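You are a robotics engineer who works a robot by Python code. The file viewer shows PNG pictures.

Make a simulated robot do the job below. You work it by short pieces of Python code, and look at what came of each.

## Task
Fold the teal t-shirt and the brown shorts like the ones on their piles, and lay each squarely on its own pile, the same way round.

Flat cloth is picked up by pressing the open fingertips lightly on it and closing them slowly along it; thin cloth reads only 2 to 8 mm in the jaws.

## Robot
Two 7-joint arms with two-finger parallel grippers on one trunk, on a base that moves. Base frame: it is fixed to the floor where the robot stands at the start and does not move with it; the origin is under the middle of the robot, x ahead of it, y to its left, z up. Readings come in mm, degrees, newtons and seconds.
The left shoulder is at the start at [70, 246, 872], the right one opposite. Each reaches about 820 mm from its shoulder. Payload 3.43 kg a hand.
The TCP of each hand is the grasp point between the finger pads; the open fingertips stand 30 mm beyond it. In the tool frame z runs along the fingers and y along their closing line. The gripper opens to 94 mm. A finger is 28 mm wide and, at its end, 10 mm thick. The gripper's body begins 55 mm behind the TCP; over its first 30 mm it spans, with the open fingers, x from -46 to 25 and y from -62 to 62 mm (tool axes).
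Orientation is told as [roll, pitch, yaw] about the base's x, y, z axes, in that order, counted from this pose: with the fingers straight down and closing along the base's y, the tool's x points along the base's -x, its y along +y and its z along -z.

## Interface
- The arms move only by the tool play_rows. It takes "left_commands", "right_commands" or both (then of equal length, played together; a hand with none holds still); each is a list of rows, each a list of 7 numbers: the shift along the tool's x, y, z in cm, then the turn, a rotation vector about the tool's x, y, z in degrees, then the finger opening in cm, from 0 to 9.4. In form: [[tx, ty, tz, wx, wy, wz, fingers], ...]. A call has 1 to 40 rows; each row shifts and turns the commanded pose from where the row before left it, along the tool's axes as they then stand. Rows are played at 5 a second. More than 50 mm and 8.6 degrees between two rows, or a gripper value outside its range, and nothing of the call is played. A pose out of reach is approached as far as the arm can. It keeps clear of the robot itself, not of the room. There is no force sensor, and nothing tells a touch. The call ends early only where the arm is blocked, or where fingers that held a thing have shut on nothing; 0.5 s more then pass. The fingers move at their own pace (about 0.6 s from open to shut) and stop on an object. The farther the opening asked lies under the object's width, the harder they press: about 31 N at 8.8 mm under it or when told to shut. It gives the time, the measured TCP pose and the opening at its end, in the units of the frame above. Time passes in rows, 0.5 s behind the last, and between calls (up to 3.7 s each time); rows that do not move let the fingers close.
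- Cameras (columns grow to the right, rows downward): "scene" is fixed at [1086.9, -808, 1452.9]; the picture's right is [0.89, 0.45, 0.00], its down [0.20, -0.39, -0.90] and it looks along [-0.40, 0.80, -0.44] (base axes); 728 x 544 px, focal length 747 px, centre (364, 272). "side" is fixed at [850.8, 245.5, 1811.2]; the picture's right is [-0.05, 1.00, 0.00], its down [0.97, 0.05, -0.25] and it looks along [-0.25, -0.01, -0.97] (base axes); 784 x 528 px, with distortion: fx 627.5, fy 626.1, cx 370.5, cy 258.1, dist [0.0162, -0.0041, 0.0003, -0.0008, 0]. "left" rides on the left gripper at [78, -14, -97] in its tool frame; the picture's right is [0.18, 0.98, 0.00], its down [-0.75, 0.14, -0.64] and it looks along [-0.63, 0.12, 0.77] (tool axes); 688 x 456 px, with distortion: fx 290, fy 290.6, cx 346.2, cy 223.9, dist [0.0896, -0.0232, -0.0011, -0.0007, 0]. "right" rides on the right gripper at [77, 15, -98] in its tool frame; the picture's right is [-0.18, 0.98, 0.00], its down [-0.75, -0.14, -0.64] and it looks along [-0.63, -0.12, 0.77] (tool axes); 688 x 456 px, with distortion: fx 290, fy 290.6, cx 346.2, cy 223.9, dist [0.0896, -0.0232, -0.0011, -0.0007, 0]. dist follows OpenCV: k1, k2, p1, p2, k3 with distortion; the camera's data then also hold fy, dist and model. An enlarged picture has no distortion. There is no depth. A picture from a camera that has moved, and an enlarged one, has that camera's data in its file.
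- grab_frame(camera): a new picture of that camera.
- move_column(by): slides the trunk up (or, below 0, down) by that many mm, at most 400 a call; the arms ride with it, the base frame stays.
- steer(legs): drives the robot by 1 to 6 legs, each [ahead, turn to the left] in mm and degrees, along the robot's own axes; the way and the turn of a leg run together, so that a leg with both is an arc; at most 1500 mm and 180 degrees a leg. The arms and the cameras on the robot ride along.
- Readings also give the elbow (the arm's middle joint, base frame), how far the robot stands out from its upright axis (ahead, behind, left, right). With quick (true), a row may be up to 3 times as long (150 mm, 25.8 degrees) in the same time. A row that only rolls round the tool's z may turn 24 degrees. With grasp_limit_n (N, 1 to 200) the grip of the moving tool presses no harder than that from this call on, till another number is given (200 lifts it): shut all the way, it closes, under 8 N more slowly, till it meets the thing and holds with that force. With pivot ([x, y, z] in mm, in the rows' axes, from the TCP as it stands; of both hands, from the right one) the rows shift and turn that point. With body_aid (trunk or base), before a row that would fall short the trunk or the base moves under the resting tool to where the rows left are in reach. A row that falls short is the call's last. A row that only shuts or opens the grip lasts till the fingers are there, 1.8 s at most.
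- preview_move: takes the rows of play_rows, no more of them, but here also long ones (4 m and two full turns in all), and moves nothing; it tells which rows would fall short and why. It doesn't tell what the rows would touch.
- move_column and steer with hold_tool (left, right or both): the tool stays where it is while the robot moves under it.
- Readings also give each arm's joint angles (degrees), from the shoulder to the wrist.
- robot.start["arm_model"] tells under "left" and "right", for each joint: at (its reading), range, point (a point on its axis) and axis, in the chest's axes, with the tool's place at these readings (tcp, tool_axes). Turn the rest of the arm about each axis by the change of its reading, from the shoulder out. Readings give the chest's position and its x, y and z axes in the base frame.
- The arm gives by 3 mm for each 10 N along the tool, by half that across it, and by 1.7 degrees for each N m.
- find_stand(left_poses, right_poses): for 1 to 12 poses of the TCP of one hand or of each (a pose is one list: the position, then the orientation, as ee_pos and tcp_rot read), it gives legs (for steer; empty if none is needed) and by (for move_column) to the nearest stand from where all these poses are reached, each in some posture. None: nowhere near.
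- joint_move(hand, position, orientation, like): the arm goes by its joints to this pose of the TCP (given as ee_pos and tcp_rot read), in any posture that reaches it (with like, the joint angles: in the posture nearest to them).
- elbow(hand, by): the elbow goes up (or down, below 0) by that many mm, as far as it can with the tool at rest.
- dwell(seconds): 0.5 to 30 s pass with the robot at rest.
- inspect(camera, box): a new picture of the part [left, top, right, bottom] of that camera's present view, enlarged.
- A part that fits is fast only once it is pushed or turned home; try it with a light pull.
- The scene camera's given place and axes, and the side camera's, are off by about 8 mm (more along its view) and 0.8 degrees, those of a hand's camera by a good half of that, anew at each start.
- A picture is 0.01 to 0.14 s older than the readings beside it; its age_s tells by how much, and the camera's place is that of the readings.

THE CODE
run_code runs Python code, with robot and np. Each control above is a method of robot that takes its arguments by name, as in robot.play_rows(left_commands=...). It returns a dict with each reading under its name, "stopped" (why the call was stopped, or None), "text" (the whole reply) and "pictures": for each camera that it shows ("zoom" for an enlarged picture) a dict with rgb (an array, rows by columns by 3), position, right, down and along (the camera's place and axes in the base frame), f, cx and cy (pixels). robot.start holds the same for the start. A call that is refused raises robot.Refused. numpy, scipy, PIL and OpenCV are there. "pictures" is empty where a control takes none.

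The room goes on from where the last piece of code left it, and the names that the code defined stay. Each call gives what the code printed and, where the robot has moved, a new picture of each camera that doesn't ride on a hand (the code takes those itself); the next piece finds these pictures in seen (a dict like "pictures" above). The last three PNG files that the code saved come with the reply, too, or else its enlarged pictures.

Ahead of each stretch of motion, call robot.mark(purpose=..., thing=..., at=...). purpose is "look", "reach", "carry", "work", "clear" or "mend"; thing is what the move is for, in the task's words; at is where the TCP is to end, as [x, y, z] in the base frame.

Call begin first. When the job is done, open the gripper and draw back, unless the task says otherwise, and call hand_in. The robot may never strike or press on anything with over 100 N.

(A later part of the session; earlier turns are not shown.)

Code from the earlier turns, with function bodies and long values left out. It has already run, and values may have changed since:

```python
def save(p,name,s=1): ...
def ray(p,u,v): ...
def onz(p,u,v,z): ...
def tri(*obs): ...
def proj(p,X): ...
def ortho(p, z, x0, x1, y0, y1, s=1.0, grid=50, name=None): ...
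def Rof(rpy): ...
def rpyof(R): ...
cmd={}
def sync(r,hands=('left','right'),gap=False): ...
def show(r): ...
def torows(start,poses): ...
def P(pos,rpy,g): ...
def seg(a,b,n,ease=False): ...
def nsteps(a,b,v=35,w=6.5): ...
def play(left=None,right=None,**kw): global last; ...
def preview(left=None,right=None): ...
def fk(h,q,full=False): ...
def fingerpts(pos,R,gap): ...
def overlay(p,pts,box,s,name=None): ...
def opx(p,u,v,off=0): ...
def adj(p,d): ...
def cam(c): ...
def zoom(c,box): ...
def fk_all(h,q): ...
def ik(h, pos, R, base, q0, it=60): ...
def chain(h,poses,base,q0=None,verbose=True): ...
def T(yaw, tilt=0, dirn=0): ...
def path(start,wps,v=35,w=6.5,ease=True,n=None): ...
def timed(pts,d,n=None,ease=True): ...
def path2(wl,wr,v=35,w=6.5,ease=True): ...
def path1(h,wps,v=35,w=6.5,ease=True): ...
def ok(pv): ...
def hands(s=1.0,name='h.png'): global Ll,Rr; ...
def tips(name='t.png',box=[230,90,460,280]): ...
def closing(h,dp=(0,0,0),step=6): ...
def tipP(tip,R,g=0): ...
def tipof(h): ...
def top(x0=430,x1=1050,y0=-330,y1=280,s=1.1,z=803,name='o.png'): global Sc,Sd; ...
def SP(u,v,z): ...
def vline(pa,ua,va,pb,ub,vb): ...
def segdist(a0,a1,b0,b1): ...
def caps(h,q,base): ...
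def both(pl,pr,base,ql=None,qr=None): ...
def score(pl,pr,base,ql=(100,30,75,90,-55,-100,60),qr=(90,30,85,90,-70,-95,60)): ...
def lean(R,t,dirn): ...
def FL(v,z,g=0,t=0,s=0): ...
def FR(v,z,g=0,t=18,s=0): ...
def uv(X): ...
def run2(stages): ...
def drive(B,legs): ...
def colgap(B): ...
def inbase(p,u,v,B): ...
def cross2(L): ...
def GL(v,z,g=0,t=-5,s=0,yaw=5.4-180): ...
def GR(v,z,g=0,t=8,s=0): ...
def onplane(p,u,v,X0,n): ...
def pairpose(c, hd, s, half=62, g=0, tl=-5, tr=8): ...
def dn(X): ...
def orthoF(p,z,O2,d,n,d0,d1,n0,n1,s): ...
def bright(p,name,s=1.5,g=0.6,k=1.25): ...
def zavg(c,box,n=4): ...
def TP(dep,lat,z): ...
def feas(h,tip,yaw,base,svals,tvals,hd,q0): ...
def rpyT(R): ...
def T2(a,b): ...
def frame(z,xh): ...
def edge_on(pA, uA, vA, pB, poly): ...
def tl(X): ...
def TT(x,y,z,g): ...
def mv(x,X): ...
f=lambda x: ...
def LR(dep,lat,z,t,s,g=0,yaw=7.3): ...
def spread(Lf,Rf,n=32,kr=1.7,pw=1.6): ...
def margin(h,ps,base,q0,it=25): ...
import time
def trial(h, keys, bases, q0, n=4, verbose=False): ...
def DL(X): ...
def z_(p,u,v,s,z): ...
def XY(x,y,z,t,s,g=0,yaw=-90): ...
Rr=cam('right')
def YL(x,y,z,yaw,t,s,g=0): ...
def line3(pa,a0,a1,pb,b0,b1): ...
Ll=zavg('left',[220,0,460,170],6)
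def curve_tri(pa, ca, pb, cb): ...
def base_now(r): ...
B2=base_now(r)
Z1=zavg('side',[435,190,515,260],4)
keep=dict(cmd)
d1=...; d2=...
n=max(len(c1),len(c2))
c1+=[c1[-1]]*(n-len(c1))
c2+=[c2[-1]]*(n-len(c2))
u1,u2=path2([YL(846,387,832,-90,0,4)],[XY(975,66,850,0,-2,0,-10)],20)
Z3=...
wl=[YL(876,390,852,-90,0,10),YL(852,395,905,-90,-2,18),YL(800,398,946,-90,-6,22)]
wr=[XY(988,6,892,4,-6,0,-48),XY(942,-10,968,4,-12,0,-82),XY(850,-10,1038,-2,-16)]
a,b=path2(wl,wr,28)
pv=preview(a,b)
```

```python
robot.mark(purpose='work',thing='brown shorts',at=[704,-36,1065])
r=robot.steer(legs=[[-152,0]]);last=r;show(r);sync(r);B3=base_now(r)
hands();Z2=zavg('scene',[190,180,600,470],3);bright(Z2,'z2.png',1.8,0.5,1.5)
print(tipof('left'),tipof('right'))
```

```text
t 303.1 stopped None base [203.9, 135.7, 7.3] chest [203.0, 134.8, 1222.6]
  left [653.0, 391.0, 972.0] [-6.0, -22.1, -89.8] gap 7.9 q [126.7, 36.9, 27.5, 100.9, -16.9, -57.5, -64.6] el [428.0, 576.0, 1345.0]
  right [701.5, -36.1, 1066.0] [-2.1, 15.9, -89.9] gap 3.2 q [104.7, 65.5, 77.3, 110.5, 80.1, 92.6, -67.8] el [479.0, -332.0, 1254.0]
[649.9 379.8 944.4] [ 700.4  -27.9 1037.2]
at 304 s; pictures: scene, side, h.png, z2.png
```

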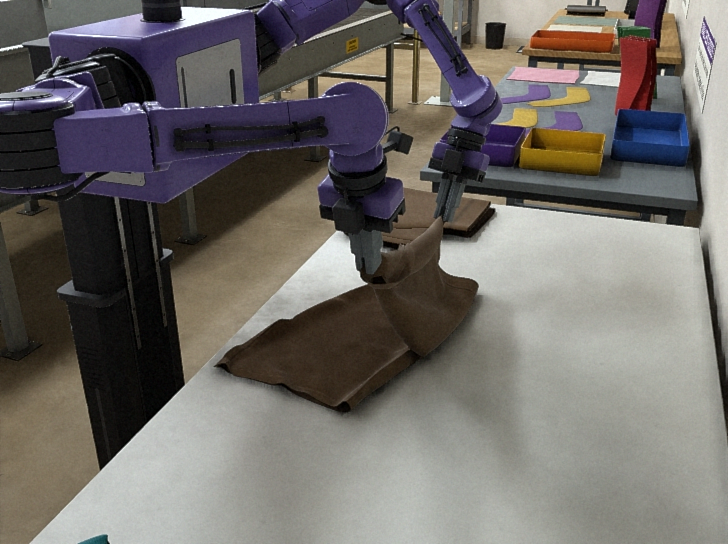

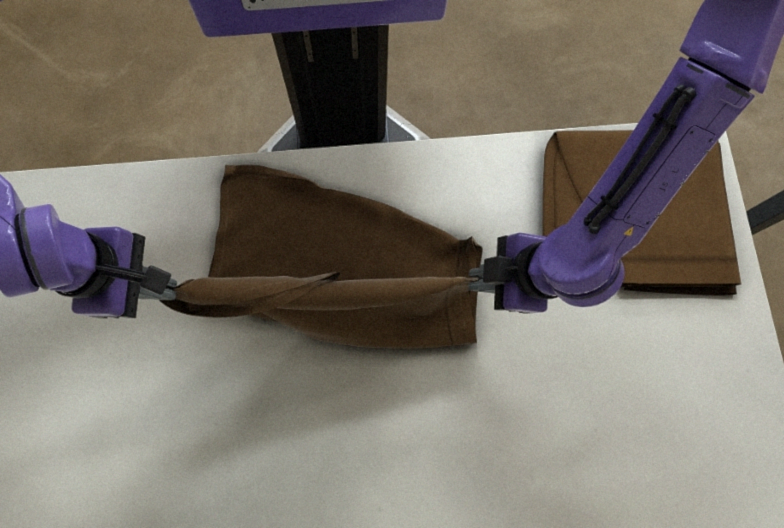

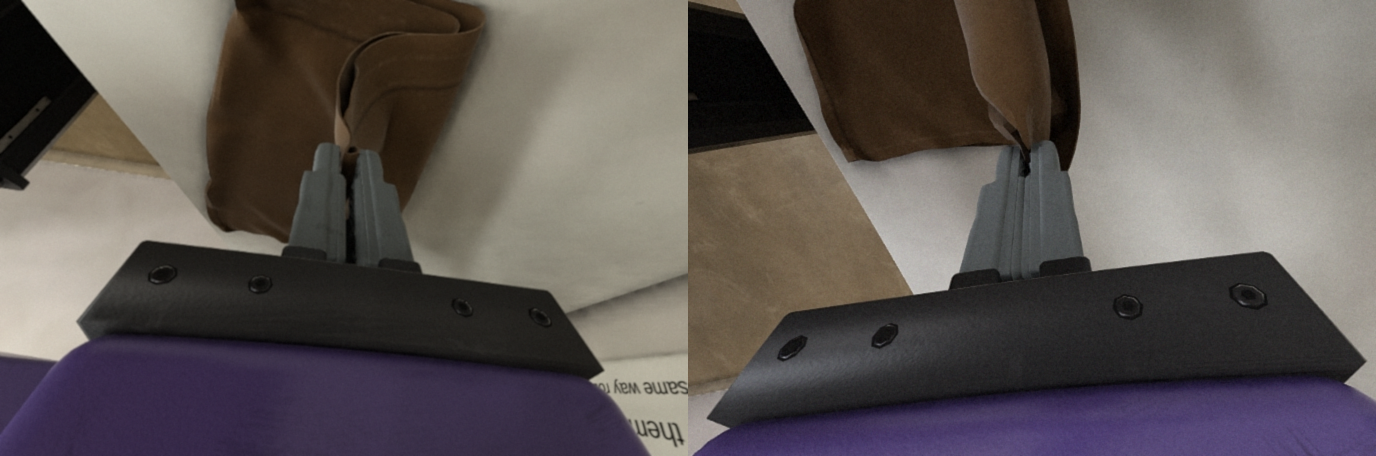

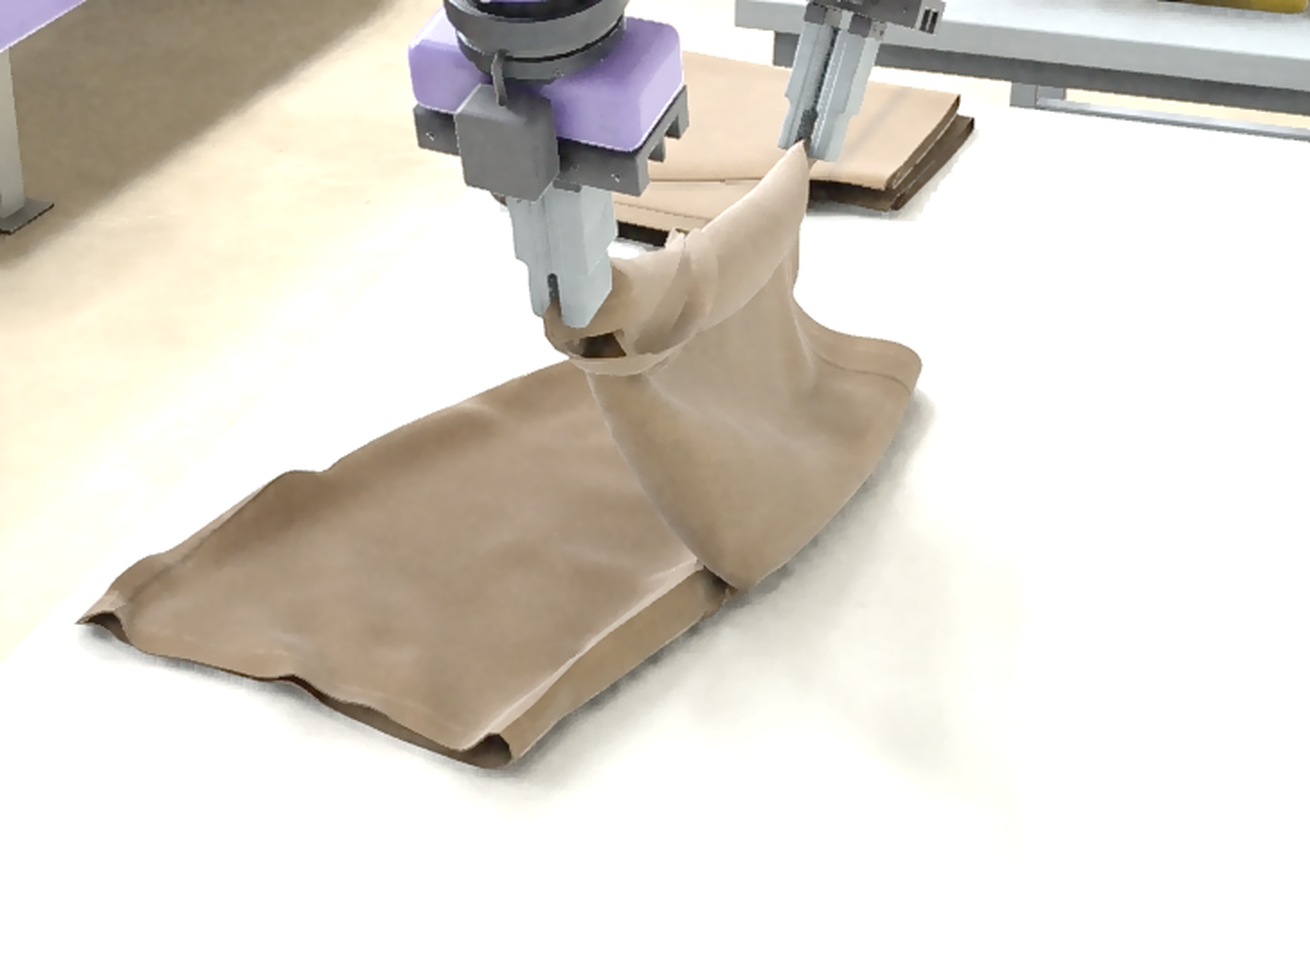

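```python
Z1=zavg('side',[150,235,370,365],4);bright(Z1,'z1.png',1.7,0.5,1.6)
Z3=zavg('scene',[340,215,470,320],4);bright(Z3,'z3.png',1.7,0.5,1.6)
Rr=zavg('right',[230,0,450,200],4);bright(Rr,'r.png',1.6,0.55,1.5)
```

```text
at 304 s; pictures: z1.png, z3.png, r.png
```

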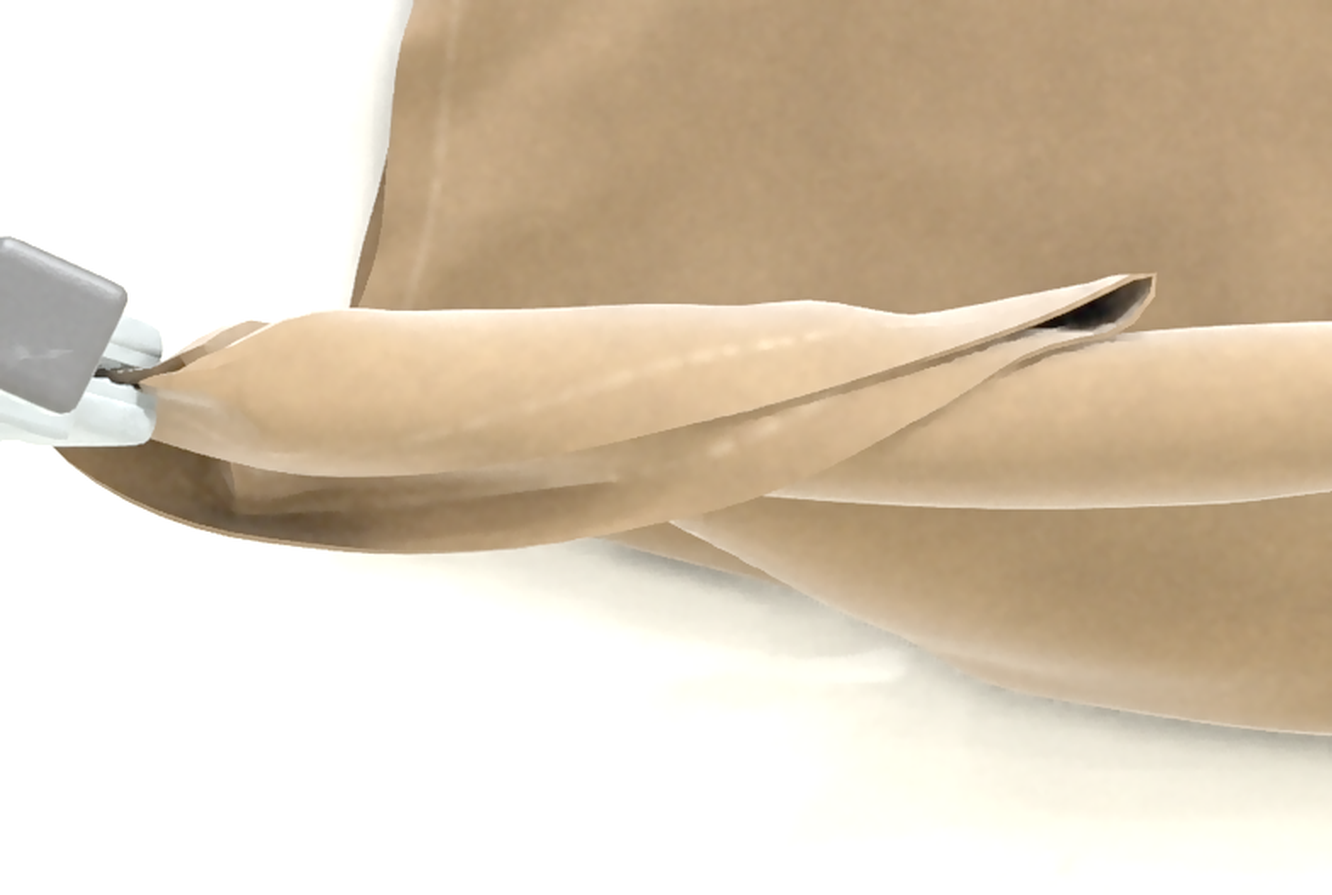

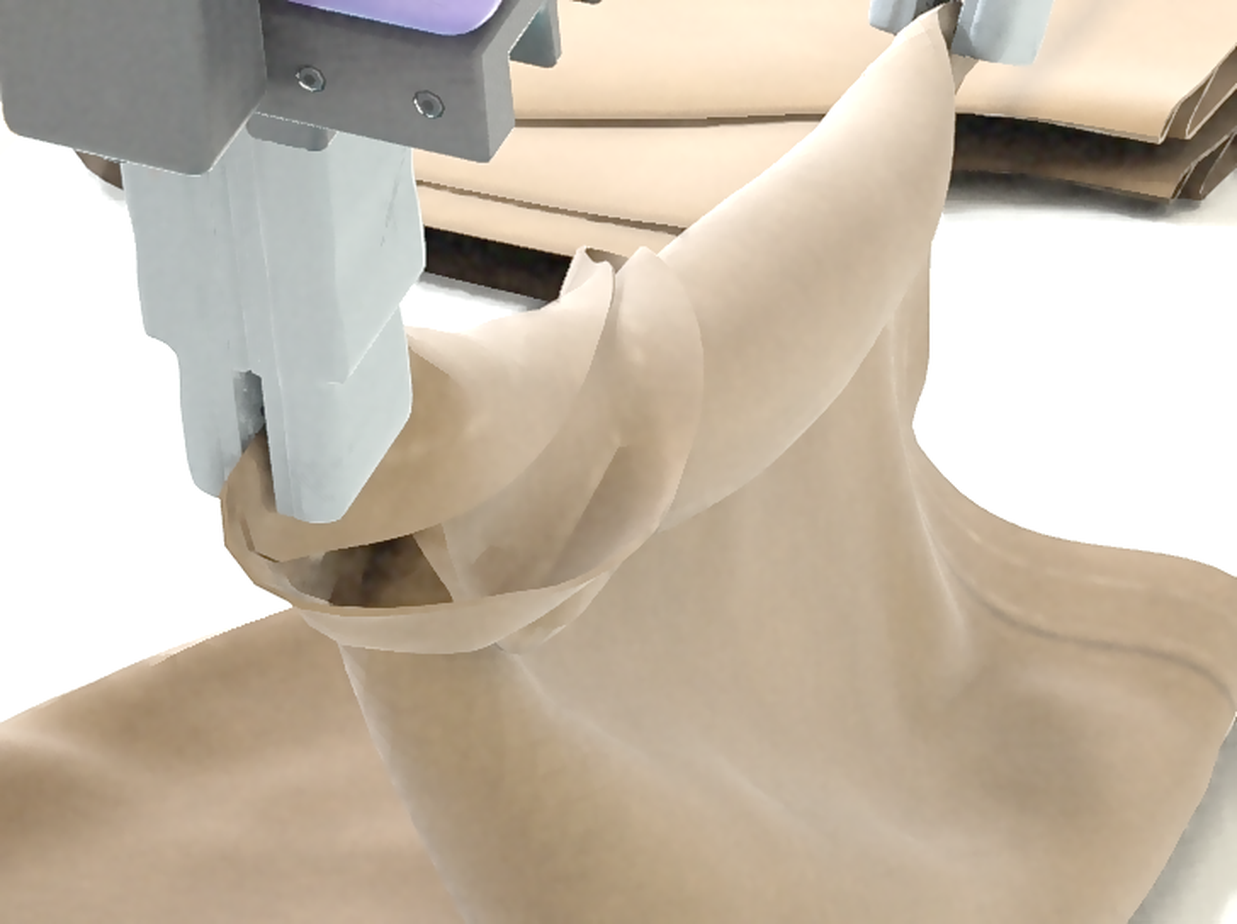

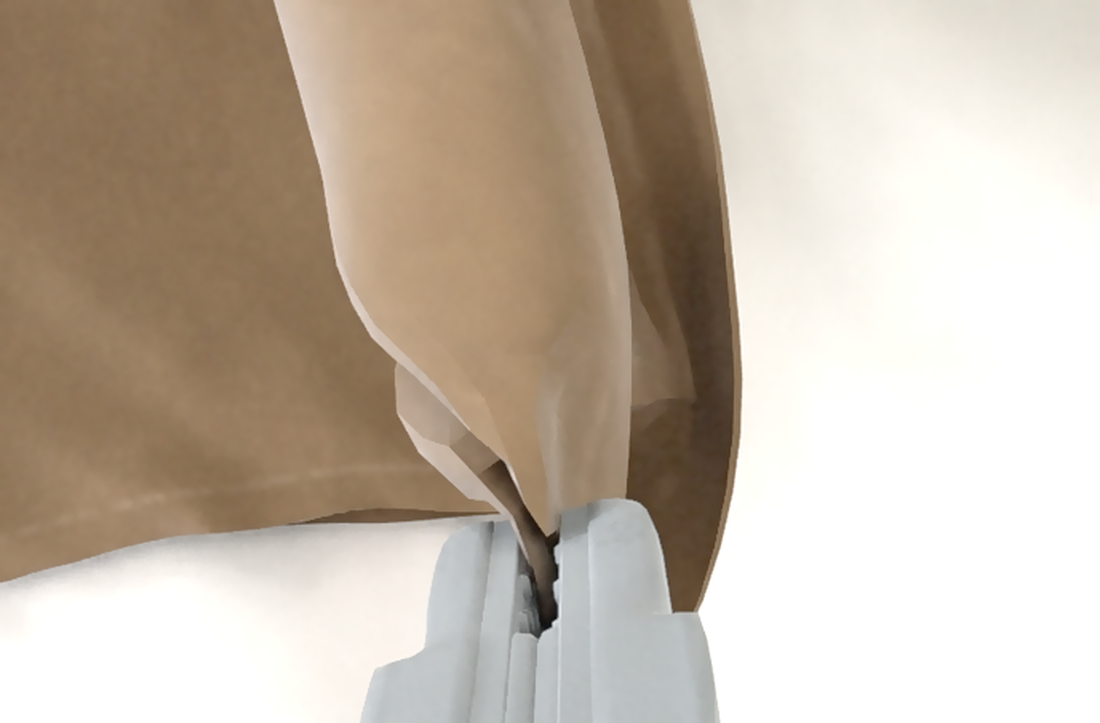

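```python
print(last["right joints allow a turn about the tool's z of"],last["left joints allow a turn about the tool's z of"])
tipR=tipof('right');qR=np.array(last['right_joint angles'])
import io,contextlib
def qpv(a,b):
    with contextlib.redirect_stdout(io.StringIO()): r=preview(a,b)
    return r['text']
def twistpath(tilt,dirn,y1=270,tip1=None,n1=6):
    # tilt the tool, roll it about its own axis, come upright again
    R0=cmd['right'][1];out=[]
    p1=tipP(tipR,T(-60,tilt,dirn));out+=seg(cmd['right'],p1,max(n1,int(tilt/6)+4))
    for y in np.arange(-45,y1+1,15): out.append(tipP(tipR if tip1 is None else tipR+(np.array(tip1)-tipR)*(y+60)/(y1+60),T(y,tilt,dirn)))
    return out
for tilt,dirn in ((0,0),(30,20),(45,20),(60,20),(45,50),(60,50),(75,50),(45,-10),(60,-10),(85,45)):
    p=twistpath(tilt,dirn);print(tilt,dirn,len(p),qpv(None,p)[:260].replace('\n',' | '))
```

```text
Traceback (most recent call last):
  File "code139", line 2, in <module>
    print(last["right joints allow a turn about the tool's z of"],last["left joints allow a turn about the tool's z of"])
          ~~~~^^^^^^^^^^^^^^^^^^^^^^^^^^^^^^^^^^^^^^^^^^^^^^^^^^^
KeyError: "right joints allow a turn about the tool's z of"
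at 304 s; pictures: none, as the robot has not moved
```

```python
tipR=tipof('right');qR=np.array(last['right_joint angles'])
import io,contextlib
def qpv(a,b):
    with contextlib.redirect_stdout(io.StringIO()): r=preview(a,b)
    return r['text']
def twistpath(tilt,dirn,y1=270,tip1=None,n1=6):
    R0=cmd['right'][1];out=[]
    p1=tipP(tipR,T(-60,tilt,dirn));out+=seg(cmd['right'],p1,max(n1,int(tilt/6)+4))
    for y in np.arange(-45,y1+1,15): out.append(tipP(tipR if tip1 is None else tipR+(np.array(tip1)-tipR)*(y+60)/(y1+60),T(y,tilt,dirn)))
    return out
for tilt,dirn in ((0,0),(30,20),(45,20),(60,20),(45,50),(60,50),(75,50),(45,-10),(60,-10),(85,45)):
    p=twistpath(tilt,dirn);print(tilt,dirn,len(p),qpv(None,p)[:330].replace('\n',' | '))
```

```text
0 0 28 right hand would fall short: row 12, 13, 14, 15, 16, 17, 18, 19, 20, 21, 22, 23, 24 (row 12: joint 7 at its end (1 is at the shoulder); short by 2.0 mm and 5.0 degrees; another posture of the arm reaches the last pose; with body_aid the robot looks for a place from which the rows are in reach)
30 20 31 right hand would fall short: row 18, 19, 20, 31 (row 18: joint 7 at its end (1 is at the shoulder); short by 0.0 mm and 3.0 degrees; another posture of the arm reaches the last pose; with body_aid the robot looks for a place from which the rows are in reach)
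45 20 33 right hand would fall short: row 31, 32, 33 (row 31: the arm would meet the robot's body; short by 1.0 mm and 17.0 degrees; another posture of the arm reaches the last pose; with body_aid the robot looks for a place from which the rows are in reach)
60 20 36 right hand would fall short: row 12, 13, 14, 15, 16, 17, 18, 19, 20, 21, 22, 23, 24, 25, 26, 27, 28, 29, 30, 31, 32, 33, 34, 35, 36 (row 12: joint 4 at its end (1 is at the shoulder); short by 4.0 mm and 5.0 degrees; the last pose is in reach with the trunk moved by -250.0 mm; with body_aid the robot looks for a place from which
45 50 33 right hand would fall short: row 18, 19, 20, 21, 22, 23, 24, 25, 26, 27, 28, 29, 30, 31 (row 18: joint 7 at its end (1 is at the shoulder); short by 0.0 mm and 15.0 degrees; another posture of the arm reaches the last pose; with body_aid the robot looks for a place from which the rows are in reach)
60 50 36 right hand would fall short: row 21, 22, 23, 24, 25, 26, 27, 28, 33, 34, 35, 36 (row 21: joint 3, 7 at its end (1 is at the shoulder); short by 2.0 mm and 11.0 degrees; another posture of the arm reaches the last pose; with body_aid the robot looks for a place from which the rows are in reach)
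75 50 38 right hand would fall short: row 20, 21, 22, 23, 24, 25, 26, 27, 28, 29, 34, 35, 36, 37, 38 (row 20: joint 7 at its end (1 is at the shoulder); short by 2.0 mm and 4.0 degrees; another posture of the arm reaches the last pose; with body_aid the robot looks for a place from which the rows are in reach)
45 -10 33 right hand would fall short: row 26, 27, 28, 29, 30, 31, 32, 33 (row 26: the arm would meet the robot's body; short by 0.0 mm and 10.0 degrees; another posture of the arm reaches the last pose; with body_aid the robot looks for a place from which the rows are in reach)
60 -10 36 right hand would fall short: row 14, 15, 16, 17, 18, 19, 20, 21, 22, 23, 24, 25, 26, 27, 28, 29, 30, 31, 32, 33, 34, 35, 36 (row 14: joint 4 at its end (1 is at the shoulder); short by 4.0 mm and 6.0 degrees; the last pose is in reach with the trunk moved by -200.0 mm; with body_aid the robot looks for a place from which the row
85 45 40 right hand would fall short: row 34, 35, 36, 37, 38, 39, 40 (row 34: joint 2, 7 at its end (1 is at the shoulder); short by 1.0 mm and 6.0 degrees; another posture of the arm reaches the last pose; with body_aid the robot looks for a place from which the rows are in reach)
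at 304 s; pictures: scene, side
```

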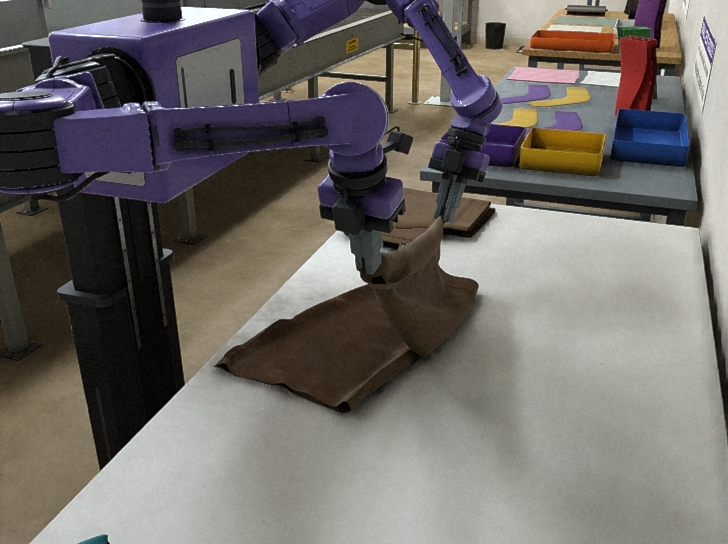

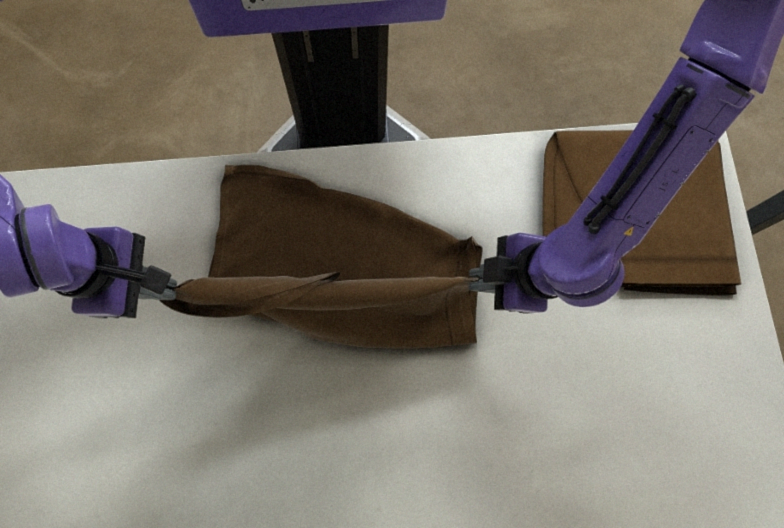

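```python
import re
def fails(txt):
    if 'every row is in reach' in txt: return []
    m=re.search(r'row ([\d, ]+) \(row (\d+): ([^;]*)',txt);return [int(m.group(2)),m.group(3)[:34],len(m.group(1).split(','))]
def rollpath(tip1,tilt,dirn,y1,step=30):
    out=seg(cmd['right'],tipP(tipR+(np.array(tip1)-tipR)*0.6,T(-45,tilt*0.8,dirn)),3)
    out.append(tipP(tip1,T(-15,tilt,dirn)))
    for y in np.linspace(-15,y1,int(np.ceil((y1+15)/step))+1)[1:]: out.append(tipP(tip1,T(y,tilt,dirn)))
    return out
t0=time.time()
for x1 in (725,770):
  for tilt in (35,45,55):
    for dirn in (0,20,40):
        p=rollpath([x1,-12,1060],tilt,dirn,255);f=fails(qpv(None,p))
        print(x1,tilt,dirn,len(p),f, 'ok to yaw',(-15+30*(f[0]-5)) if f else 255)
print(time.time()-t0)
```

```text
725 35 0 13 [] ok to yaw 255
725 35 20 13 [] ok to yaw 255
725 35 40 13 [7, 'joint 7 at its end (1 is at the sh', 3] ok to yaw 45
725 45 0 13 [11, "the arm would meet the robot's bod", 3] ok to yaw 165
725 45 20 13 [13, "the arm would meet the robot's bod", 1] ok to yaw 225
725 45 40 13 [13, 'joint 7 at its end (1 is at the sh', 1] ok to yaw 225
725 55 0 13 [11, "the arm would meet the robot's bod", 3] ok to yaw 165
725 55 20 13 [12, "the arm would meet the robot's bod", 2] ok to yaw 195
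725 55 40 13 [13, 'joint 7 at its end (1 is at the sh', 1] ok to yaw 225
770 35 0 13 [8, 'joint 7 at its end (1 is at the sh', 2] ok to yaw 75
770 35 20 13 [7, 'joint 7 at its end (1 is at the sh', 2] ok to yaw 45
770 35 40 13 [6, 'joint 7 at its end (1 is at the sh', 7] ok to yaw 15
770 45 0 13 [12, "the arm would meet the robot's bod", 2] ok to yaw 195
770 45 20 13 [13, "the arm would meet the robot's bod", 1] ok to yaw 225
770 45 40 13 [7, 'joint 7 at its end (1 is at the sh', 3] ok to yaw 45
770 55 0 13 [11, "the arm would meet the robot's bod", 3] ok to yaw 165
770 55 20 13 [12, "the arm would meet the robot's bod", 2] ok to yaw 195
770 55 40 13 [13, 'joint 7 at its end (1 is at the sh', 1] ok to yaw 225
6.735903739929199
at 304 s; pictures: scene, side
```

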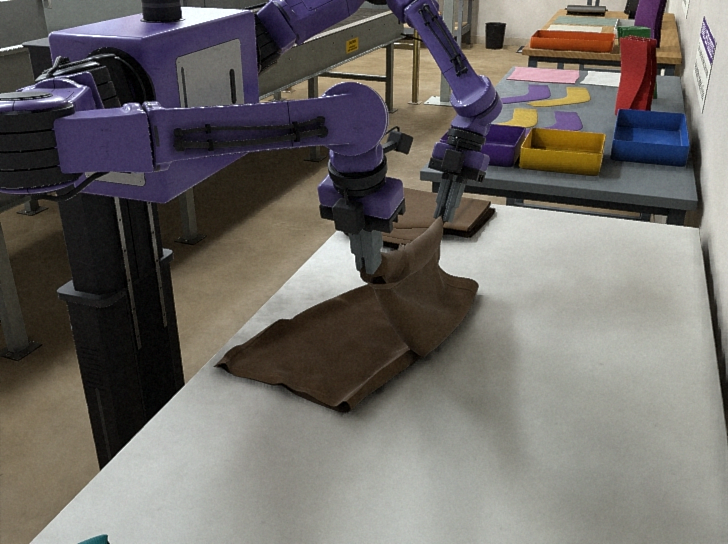

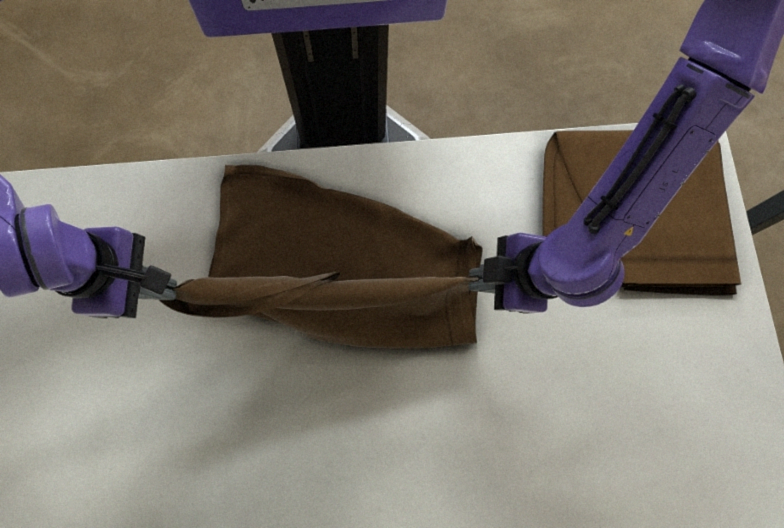

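```python
tip1=[722,-12,1058]
for y1 in (210,240):
  for dirn in (5,):
    p=rollpath(tip1,35,dirn,y1)
    for (t,s) in ((10,0),(0,0),(-12,0),(10,-20),(0,-20),(10,20),(0,20),(25,-30)):
        q=p+[XY(590,-12,950,(35+t)/2-5,s/2,0,y1),XY(500,-12,865,t+4,s,0,y1),XY(452,-12,822,t,s,0,y1)]
        print(y1,dirn,t,s,len(p),fails(qpv(None,q)))
def fineroll(tip1,tilt,dirn,y1):
    out=seg(cmd['right'],tipP(tipR+(np.array(tip1)-tipR)*0.6,T(-55,tilt*0.8,dirn)),7)
    out+=seg(out[-1],tipP(tip1,T(-30,tilt,dirn)),4)
    for y in np.linspace(-30,y1,int(np.ceil((y1+30)/18))+1)[1:]: out.append(tipP(tip1,T(y,tilt,dirn)))
    return out
for tilt in (30,33,36,39):
    for dirn in (-5,5,15):
        p=fineroll(tip1,tilt,dirn,240);print(tilt,dirn,len(p),fails(qpv(None,p)))
```

```text
210 5 10 0 12 [13, 'joint 4 at its end (1 is at the sh', 3]
210 5 0 0 12 [14, 'joint 4 at its end (1 is at the sh', 2]
210 5 -12 0 12 []
210 5 10 -20 12 [13, 'joint 4 at its end (1 is at the sh', 3]
210 5 0 -20 12 [14, 'joint 4 at its end (1 is at the sh', 2]
210 5 10 20 12 [13, "the arm would meet the robot's bod", 1]
210 5 0 20 12 [14, "the arm would meet the robot's bod", 1]
210 5 25 -30 12 [13, 'joint 4 at its end (1 is at the sh', 3]
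240 5 10 0 13 [14, 'joint 4 at its end (1 is at the sh', 3]
240 5 0 0 13 [15, 'joint 4 at its end (1 is at the sh', 2]
240 5 -12 0 13 []
240 5 10 -20 13 [14, 'joint 4 at its end (1 is at the sh', 3]
240 5 0 -20 13 [15, 'joint 4 at its end (1 is at the sh', 2]
240 5 10 20 13 []
240 5 0 20 13 []
240 5 25 -30 13 [14, 'joint 4 at its end (1 is at the sh', 3]
30 -5 26 [17, 'joint 7 at its end (1 is at the sh', 7]
30 5 26 [17, 'joint 7 at its end (1 is at the sh', 5]
30 15 26 [17, 'joint 7 at its end (1 is at the sh', 7]
33 -5 26 [18, 'joint 7 at its end (1 is at the sh', 5]
33 5 26 [18, 'joint 7 at its end (1 is at the sh', 3]
33 15 26 []
36 -5 26 [19, "the arm would meet the robot's bod", 1]
36 5 26 []
36 15 26 []
39 -5 26 [23, "the arm would meet the robot's bod", 4]
39 5 26 []
39 15 26 []
at 304 s; pictures: scene, side
```

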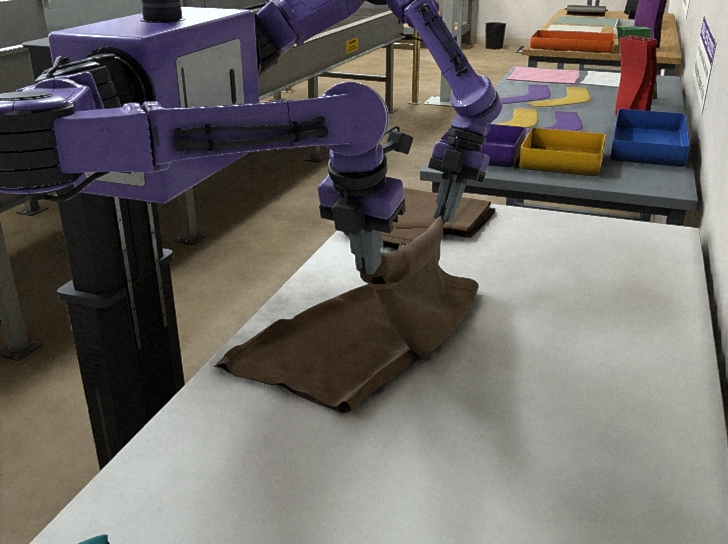

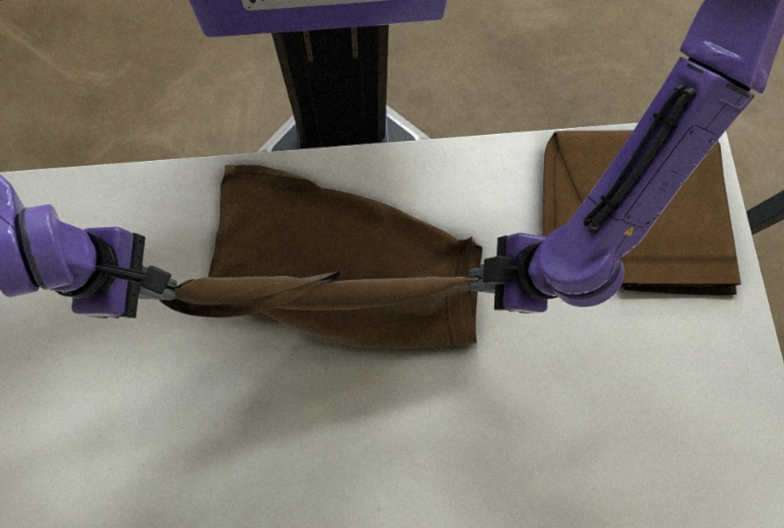

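```python
p=fineroll([722,-14,1058],38,12,240)
rows=np.array(torows(cmd['right'],p));print(np.linalg.norm(rows[:,3:6],axis=1).round(1),np.abs(rows[11:,:5]).max())
pv=preview(None,p)
if ok(pv):
    robot.mark(purpose='mend',thing='brown shorts',at=p[-1][0].tolist())
    r=play(None,p)
    hands();Z2=zavg('scene',[190,180,600,470],3);bright(Z2,'z2.png',1.8,0.5,1.5)
```

```text
[ 7.2  7.2  7.2  7.2  7.2  7.2  7.2  6.5  6.5  6.5  6.5 18.  18.  18.
 18.  18.  18.  18.  18.  18.  18.  18.  18.  18.  18.  18. ] 1.289794966676297e-14
every row is in reach
t 310.1 stopped None base [204.1, 135.7, 7.3] chest [205.0, 134.7, 1222.5]
  left [654.5, 391.2, 971.2] [-6.1, -22.1, -89.8] gap 7.9 q [126.7, 36.9, 27.5, 100.9, -16.9, -57.5, -64.6] el [428.0, 576.0, 1345.0]
  right [705.8, -17.9, 1080.5] [29.8, 24.4, -113.6] gap 2.9 q [168.3, -10.3, 1.8, 135.9, -55.3, 12.0, -173.6] el [385.0, -37.0, 1495.0]
  err {'right': array([ 1.9, -0.1, -1.1])}
at 311 s; pictures: scene, side, h.png, z2.png
```

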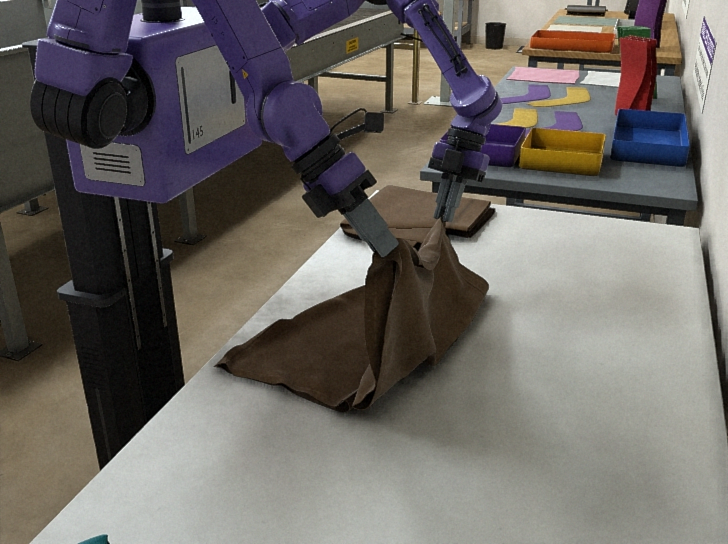

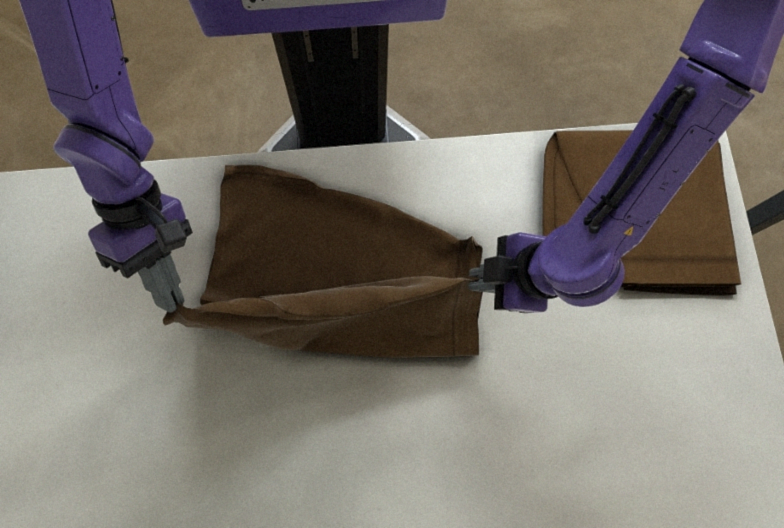

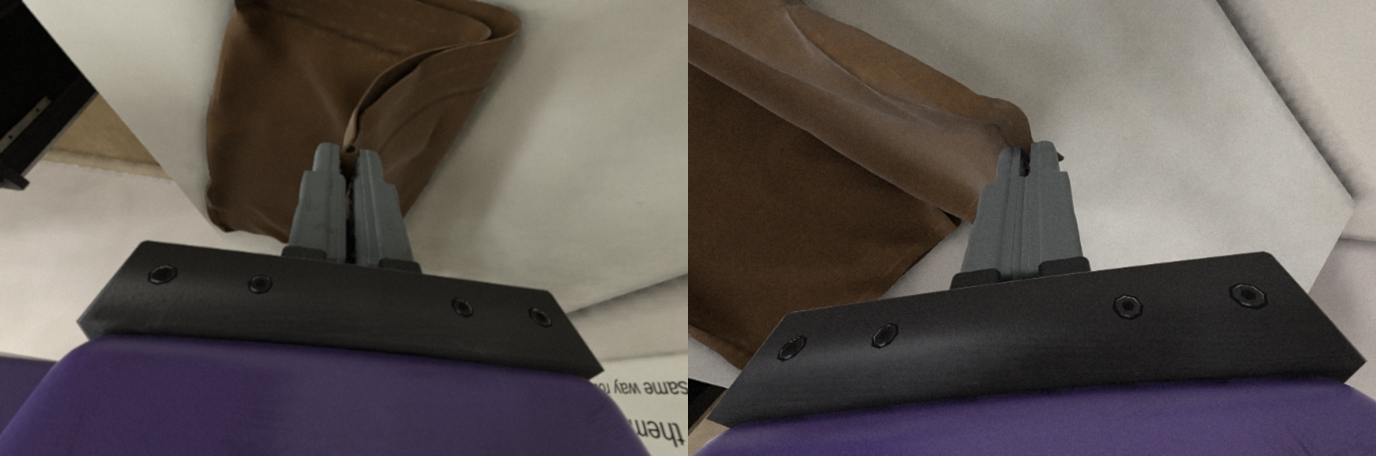

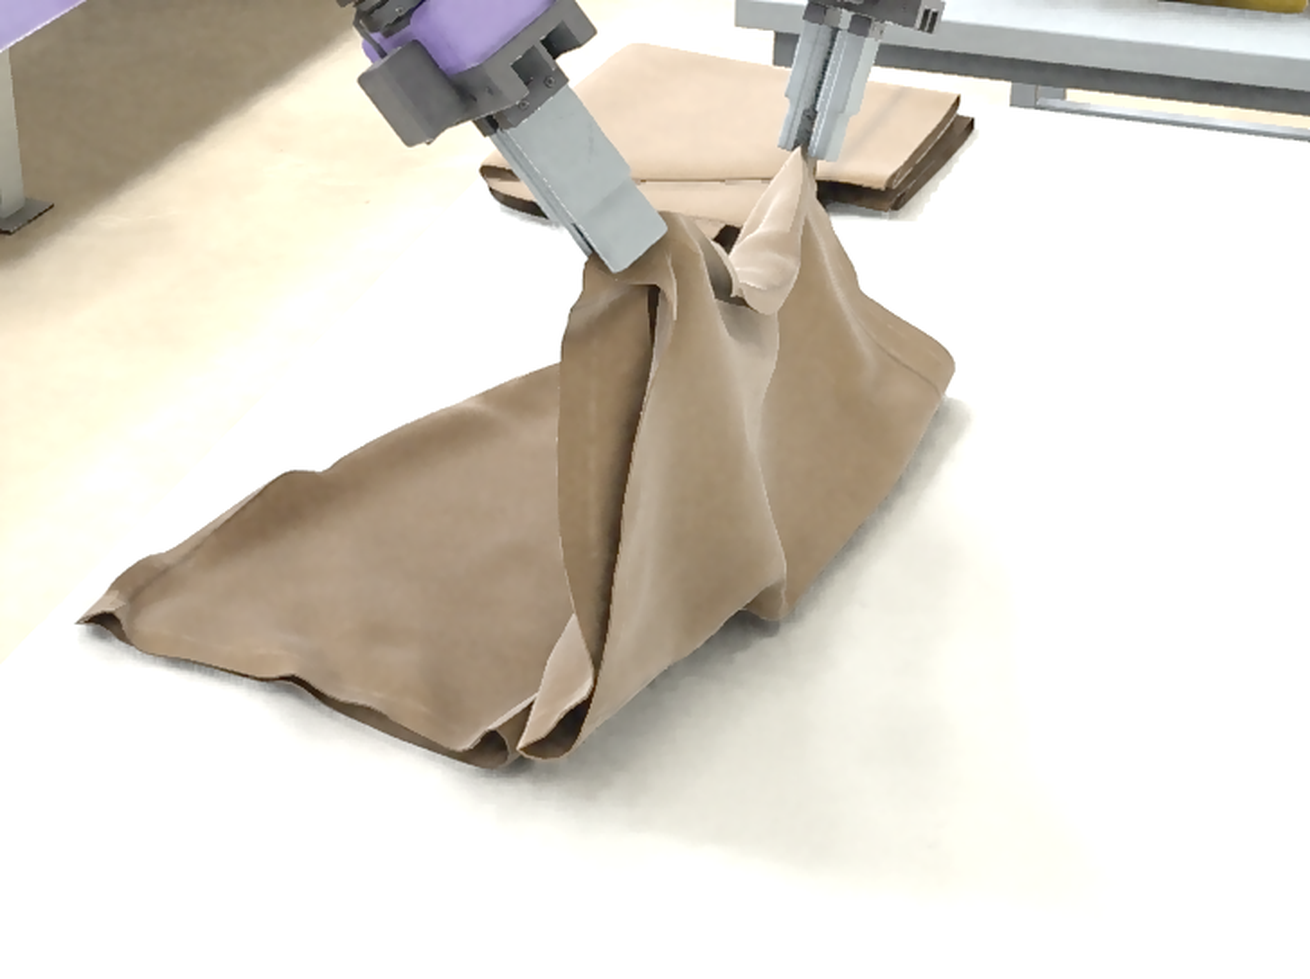

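```python
Z1=zavg('side',[140,150,500,380],4);bright(Z1,'z1.png',1.7,0.5,1.5)
Z3=zavg('scene',[330,215,450,420],4);bright(Z3,'z3.png',1.7,0.5,1.6)
Sd=cam('side')
for nm,u,v,z in (('H2',226,166,808),('near inseam',200,303,806),('W2',471,237,815),('W2 edge',483,247,802),('hip',320,187,806),('fold waist',479,355,808),('fold crotch',300,349,810)): print(nm,onz(Sd,u,v,z).round())
tips()
```

```text
H2 [435. -32. 808.]
near inseam [676. -50. 806.]
W2 [547. 390. 815.]
W2 edge [560. 412. 802.]
hip [466. 132. 806.]
fold waist [741. 404. 808.]
fold crotch [744. 119. 810.]
at 311 s; pictures: z1.png, z3.png, t.png
```

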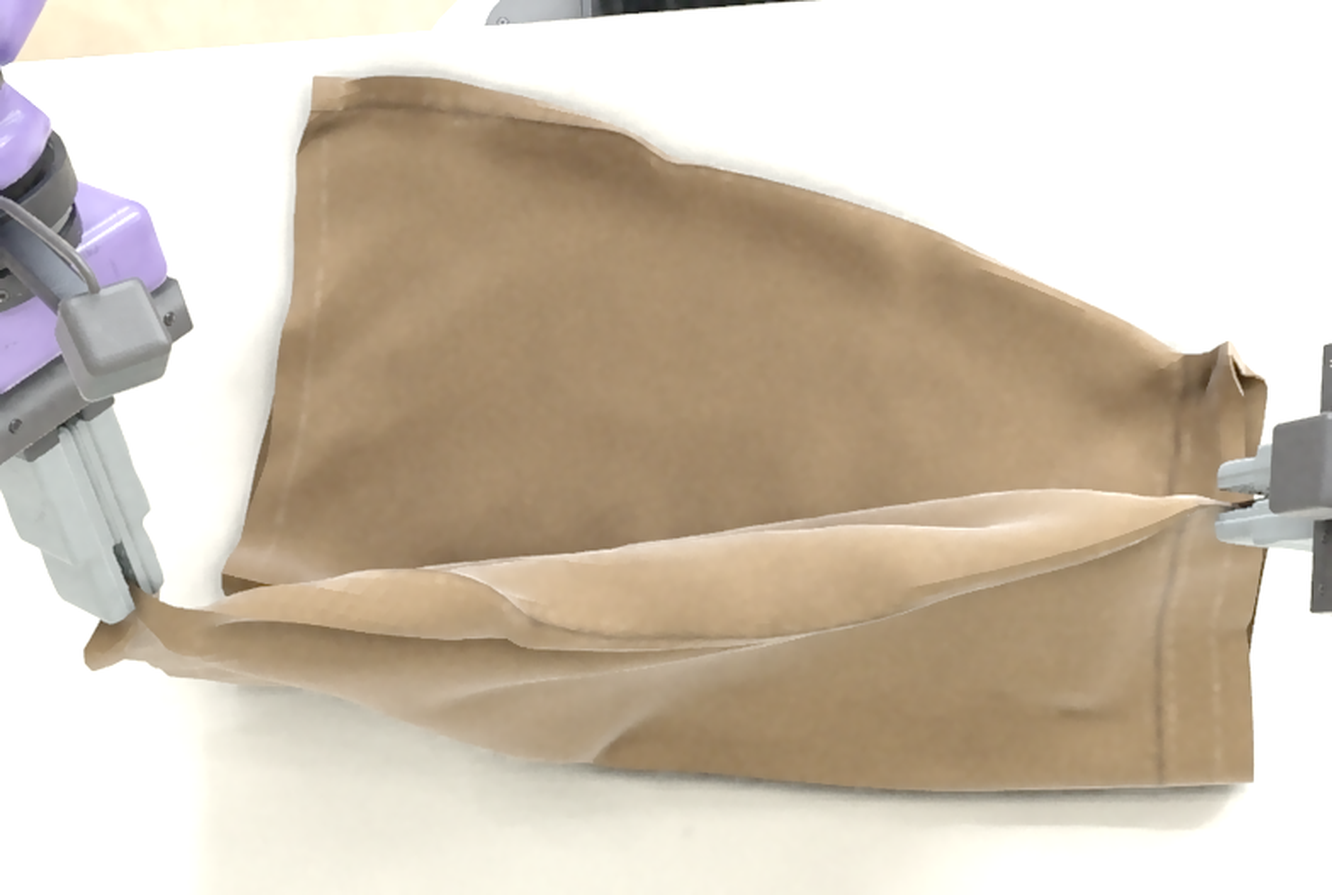

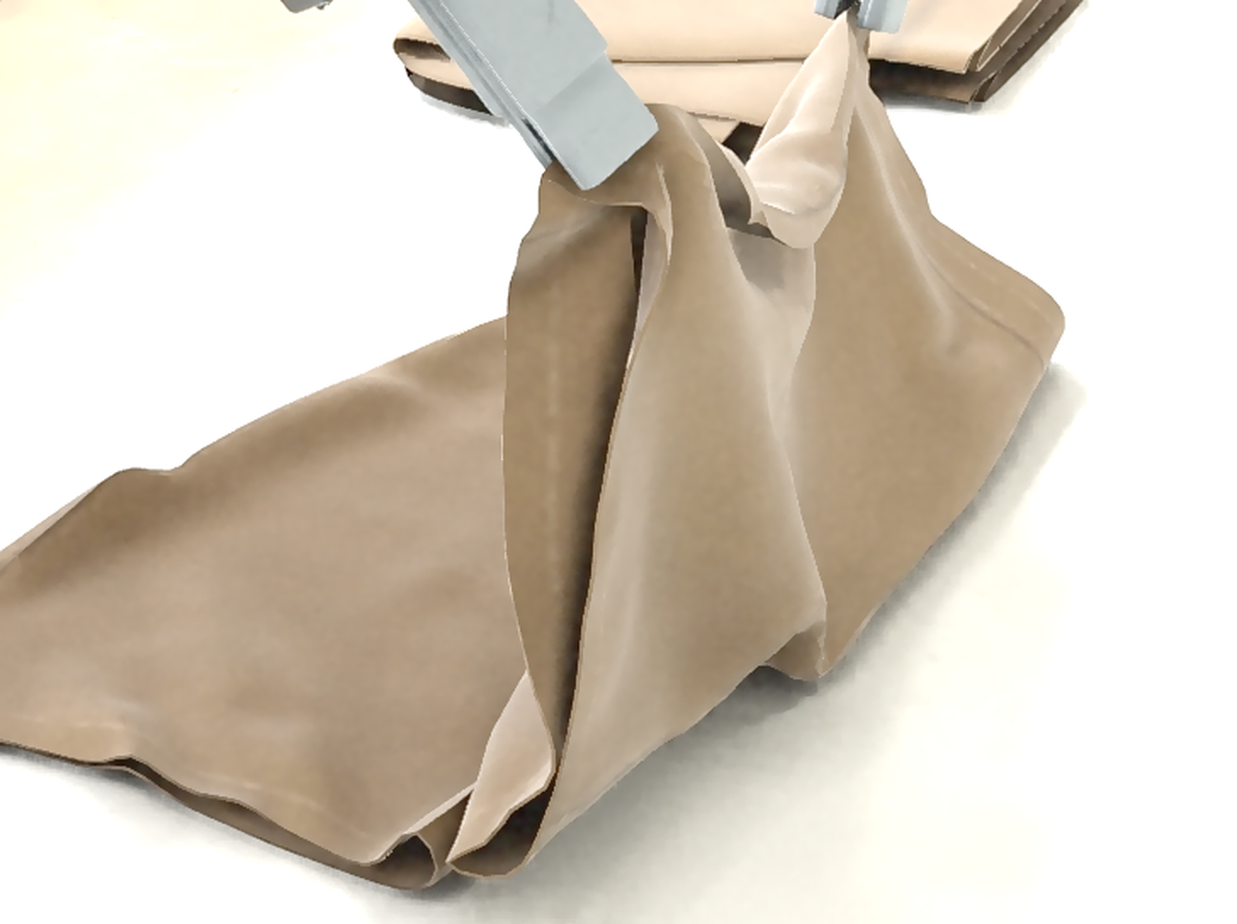

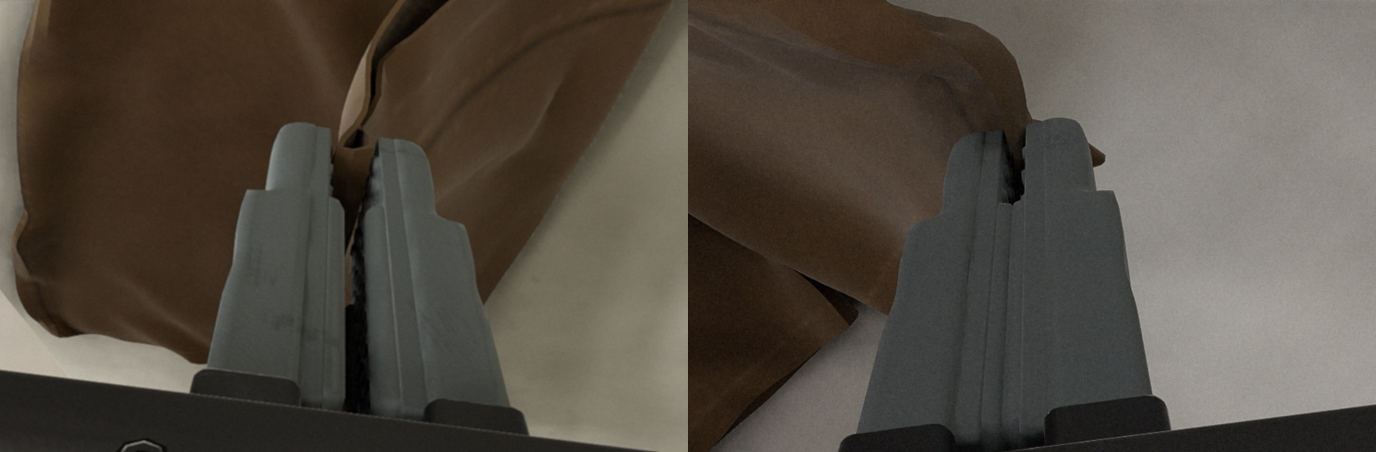

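```python
best=None
for (yw,t,s) in ((265,8,20),(255,8,20),(255,0,20),(245,8,20),(240,10,20),(255,-10,10)):
    wl=[YL(655,386,948,-90,-4,22),YL(640,388,935,-90,0,21),YL(603,390,885,-90,6,18),YL(584,391,845,-90,10,16),YL(574,391,822,-90,12,15)]
    wr=[tipP([700,-14,1082],T(241,34,8)),XY(650,-13,1072,24,2,0,243),XY(550,-11,975,12,12,0,(243+yw)/2),XY(482,-9,880,t+2,s-1,0,yw),XY(448,-8,826,t,s,0,yw)]
    a,b=path2(wl,wr,28)
    f=fails(qpv(a,b));print(yw,t,s,len(a),f)
    if not f and best is None: best=(a,b,yw,t,s)
a,b=best[:2]
print([round(np.linalg.norm((x[0]+30*x[1][:,2])-(y[0]+30*y[1][:,2]))) for x,y in zip(a,b)])
```

```text
265 8 20 18 [1, 'joint 1, 7 at its end (1 is at the', 4]
255 8 20 18 [1, 'joint 1, 7 at its end (1 is at the', 4]
255 0 20 18 [1, 'joint 1, 7 at its end (1 is at the', 14]
245 8 20 18 [1, 'joint 1, 7 at its end (1 is at the', 15]
240 10 20 18 [1, 'joint 1, 7 at its end (1 is at the', 4]
255 -10 10 17 [1, 'joint 1, 7 at its end (1 is at the', 4]
Traceback (most recent call last):
  File "code145", line 9, in <module>
    a,b=best[:2]
        ~~~~^^^^
TypeError: 'NoneType' object is not subscriptable
at 311 s; pictures: scene, side
```

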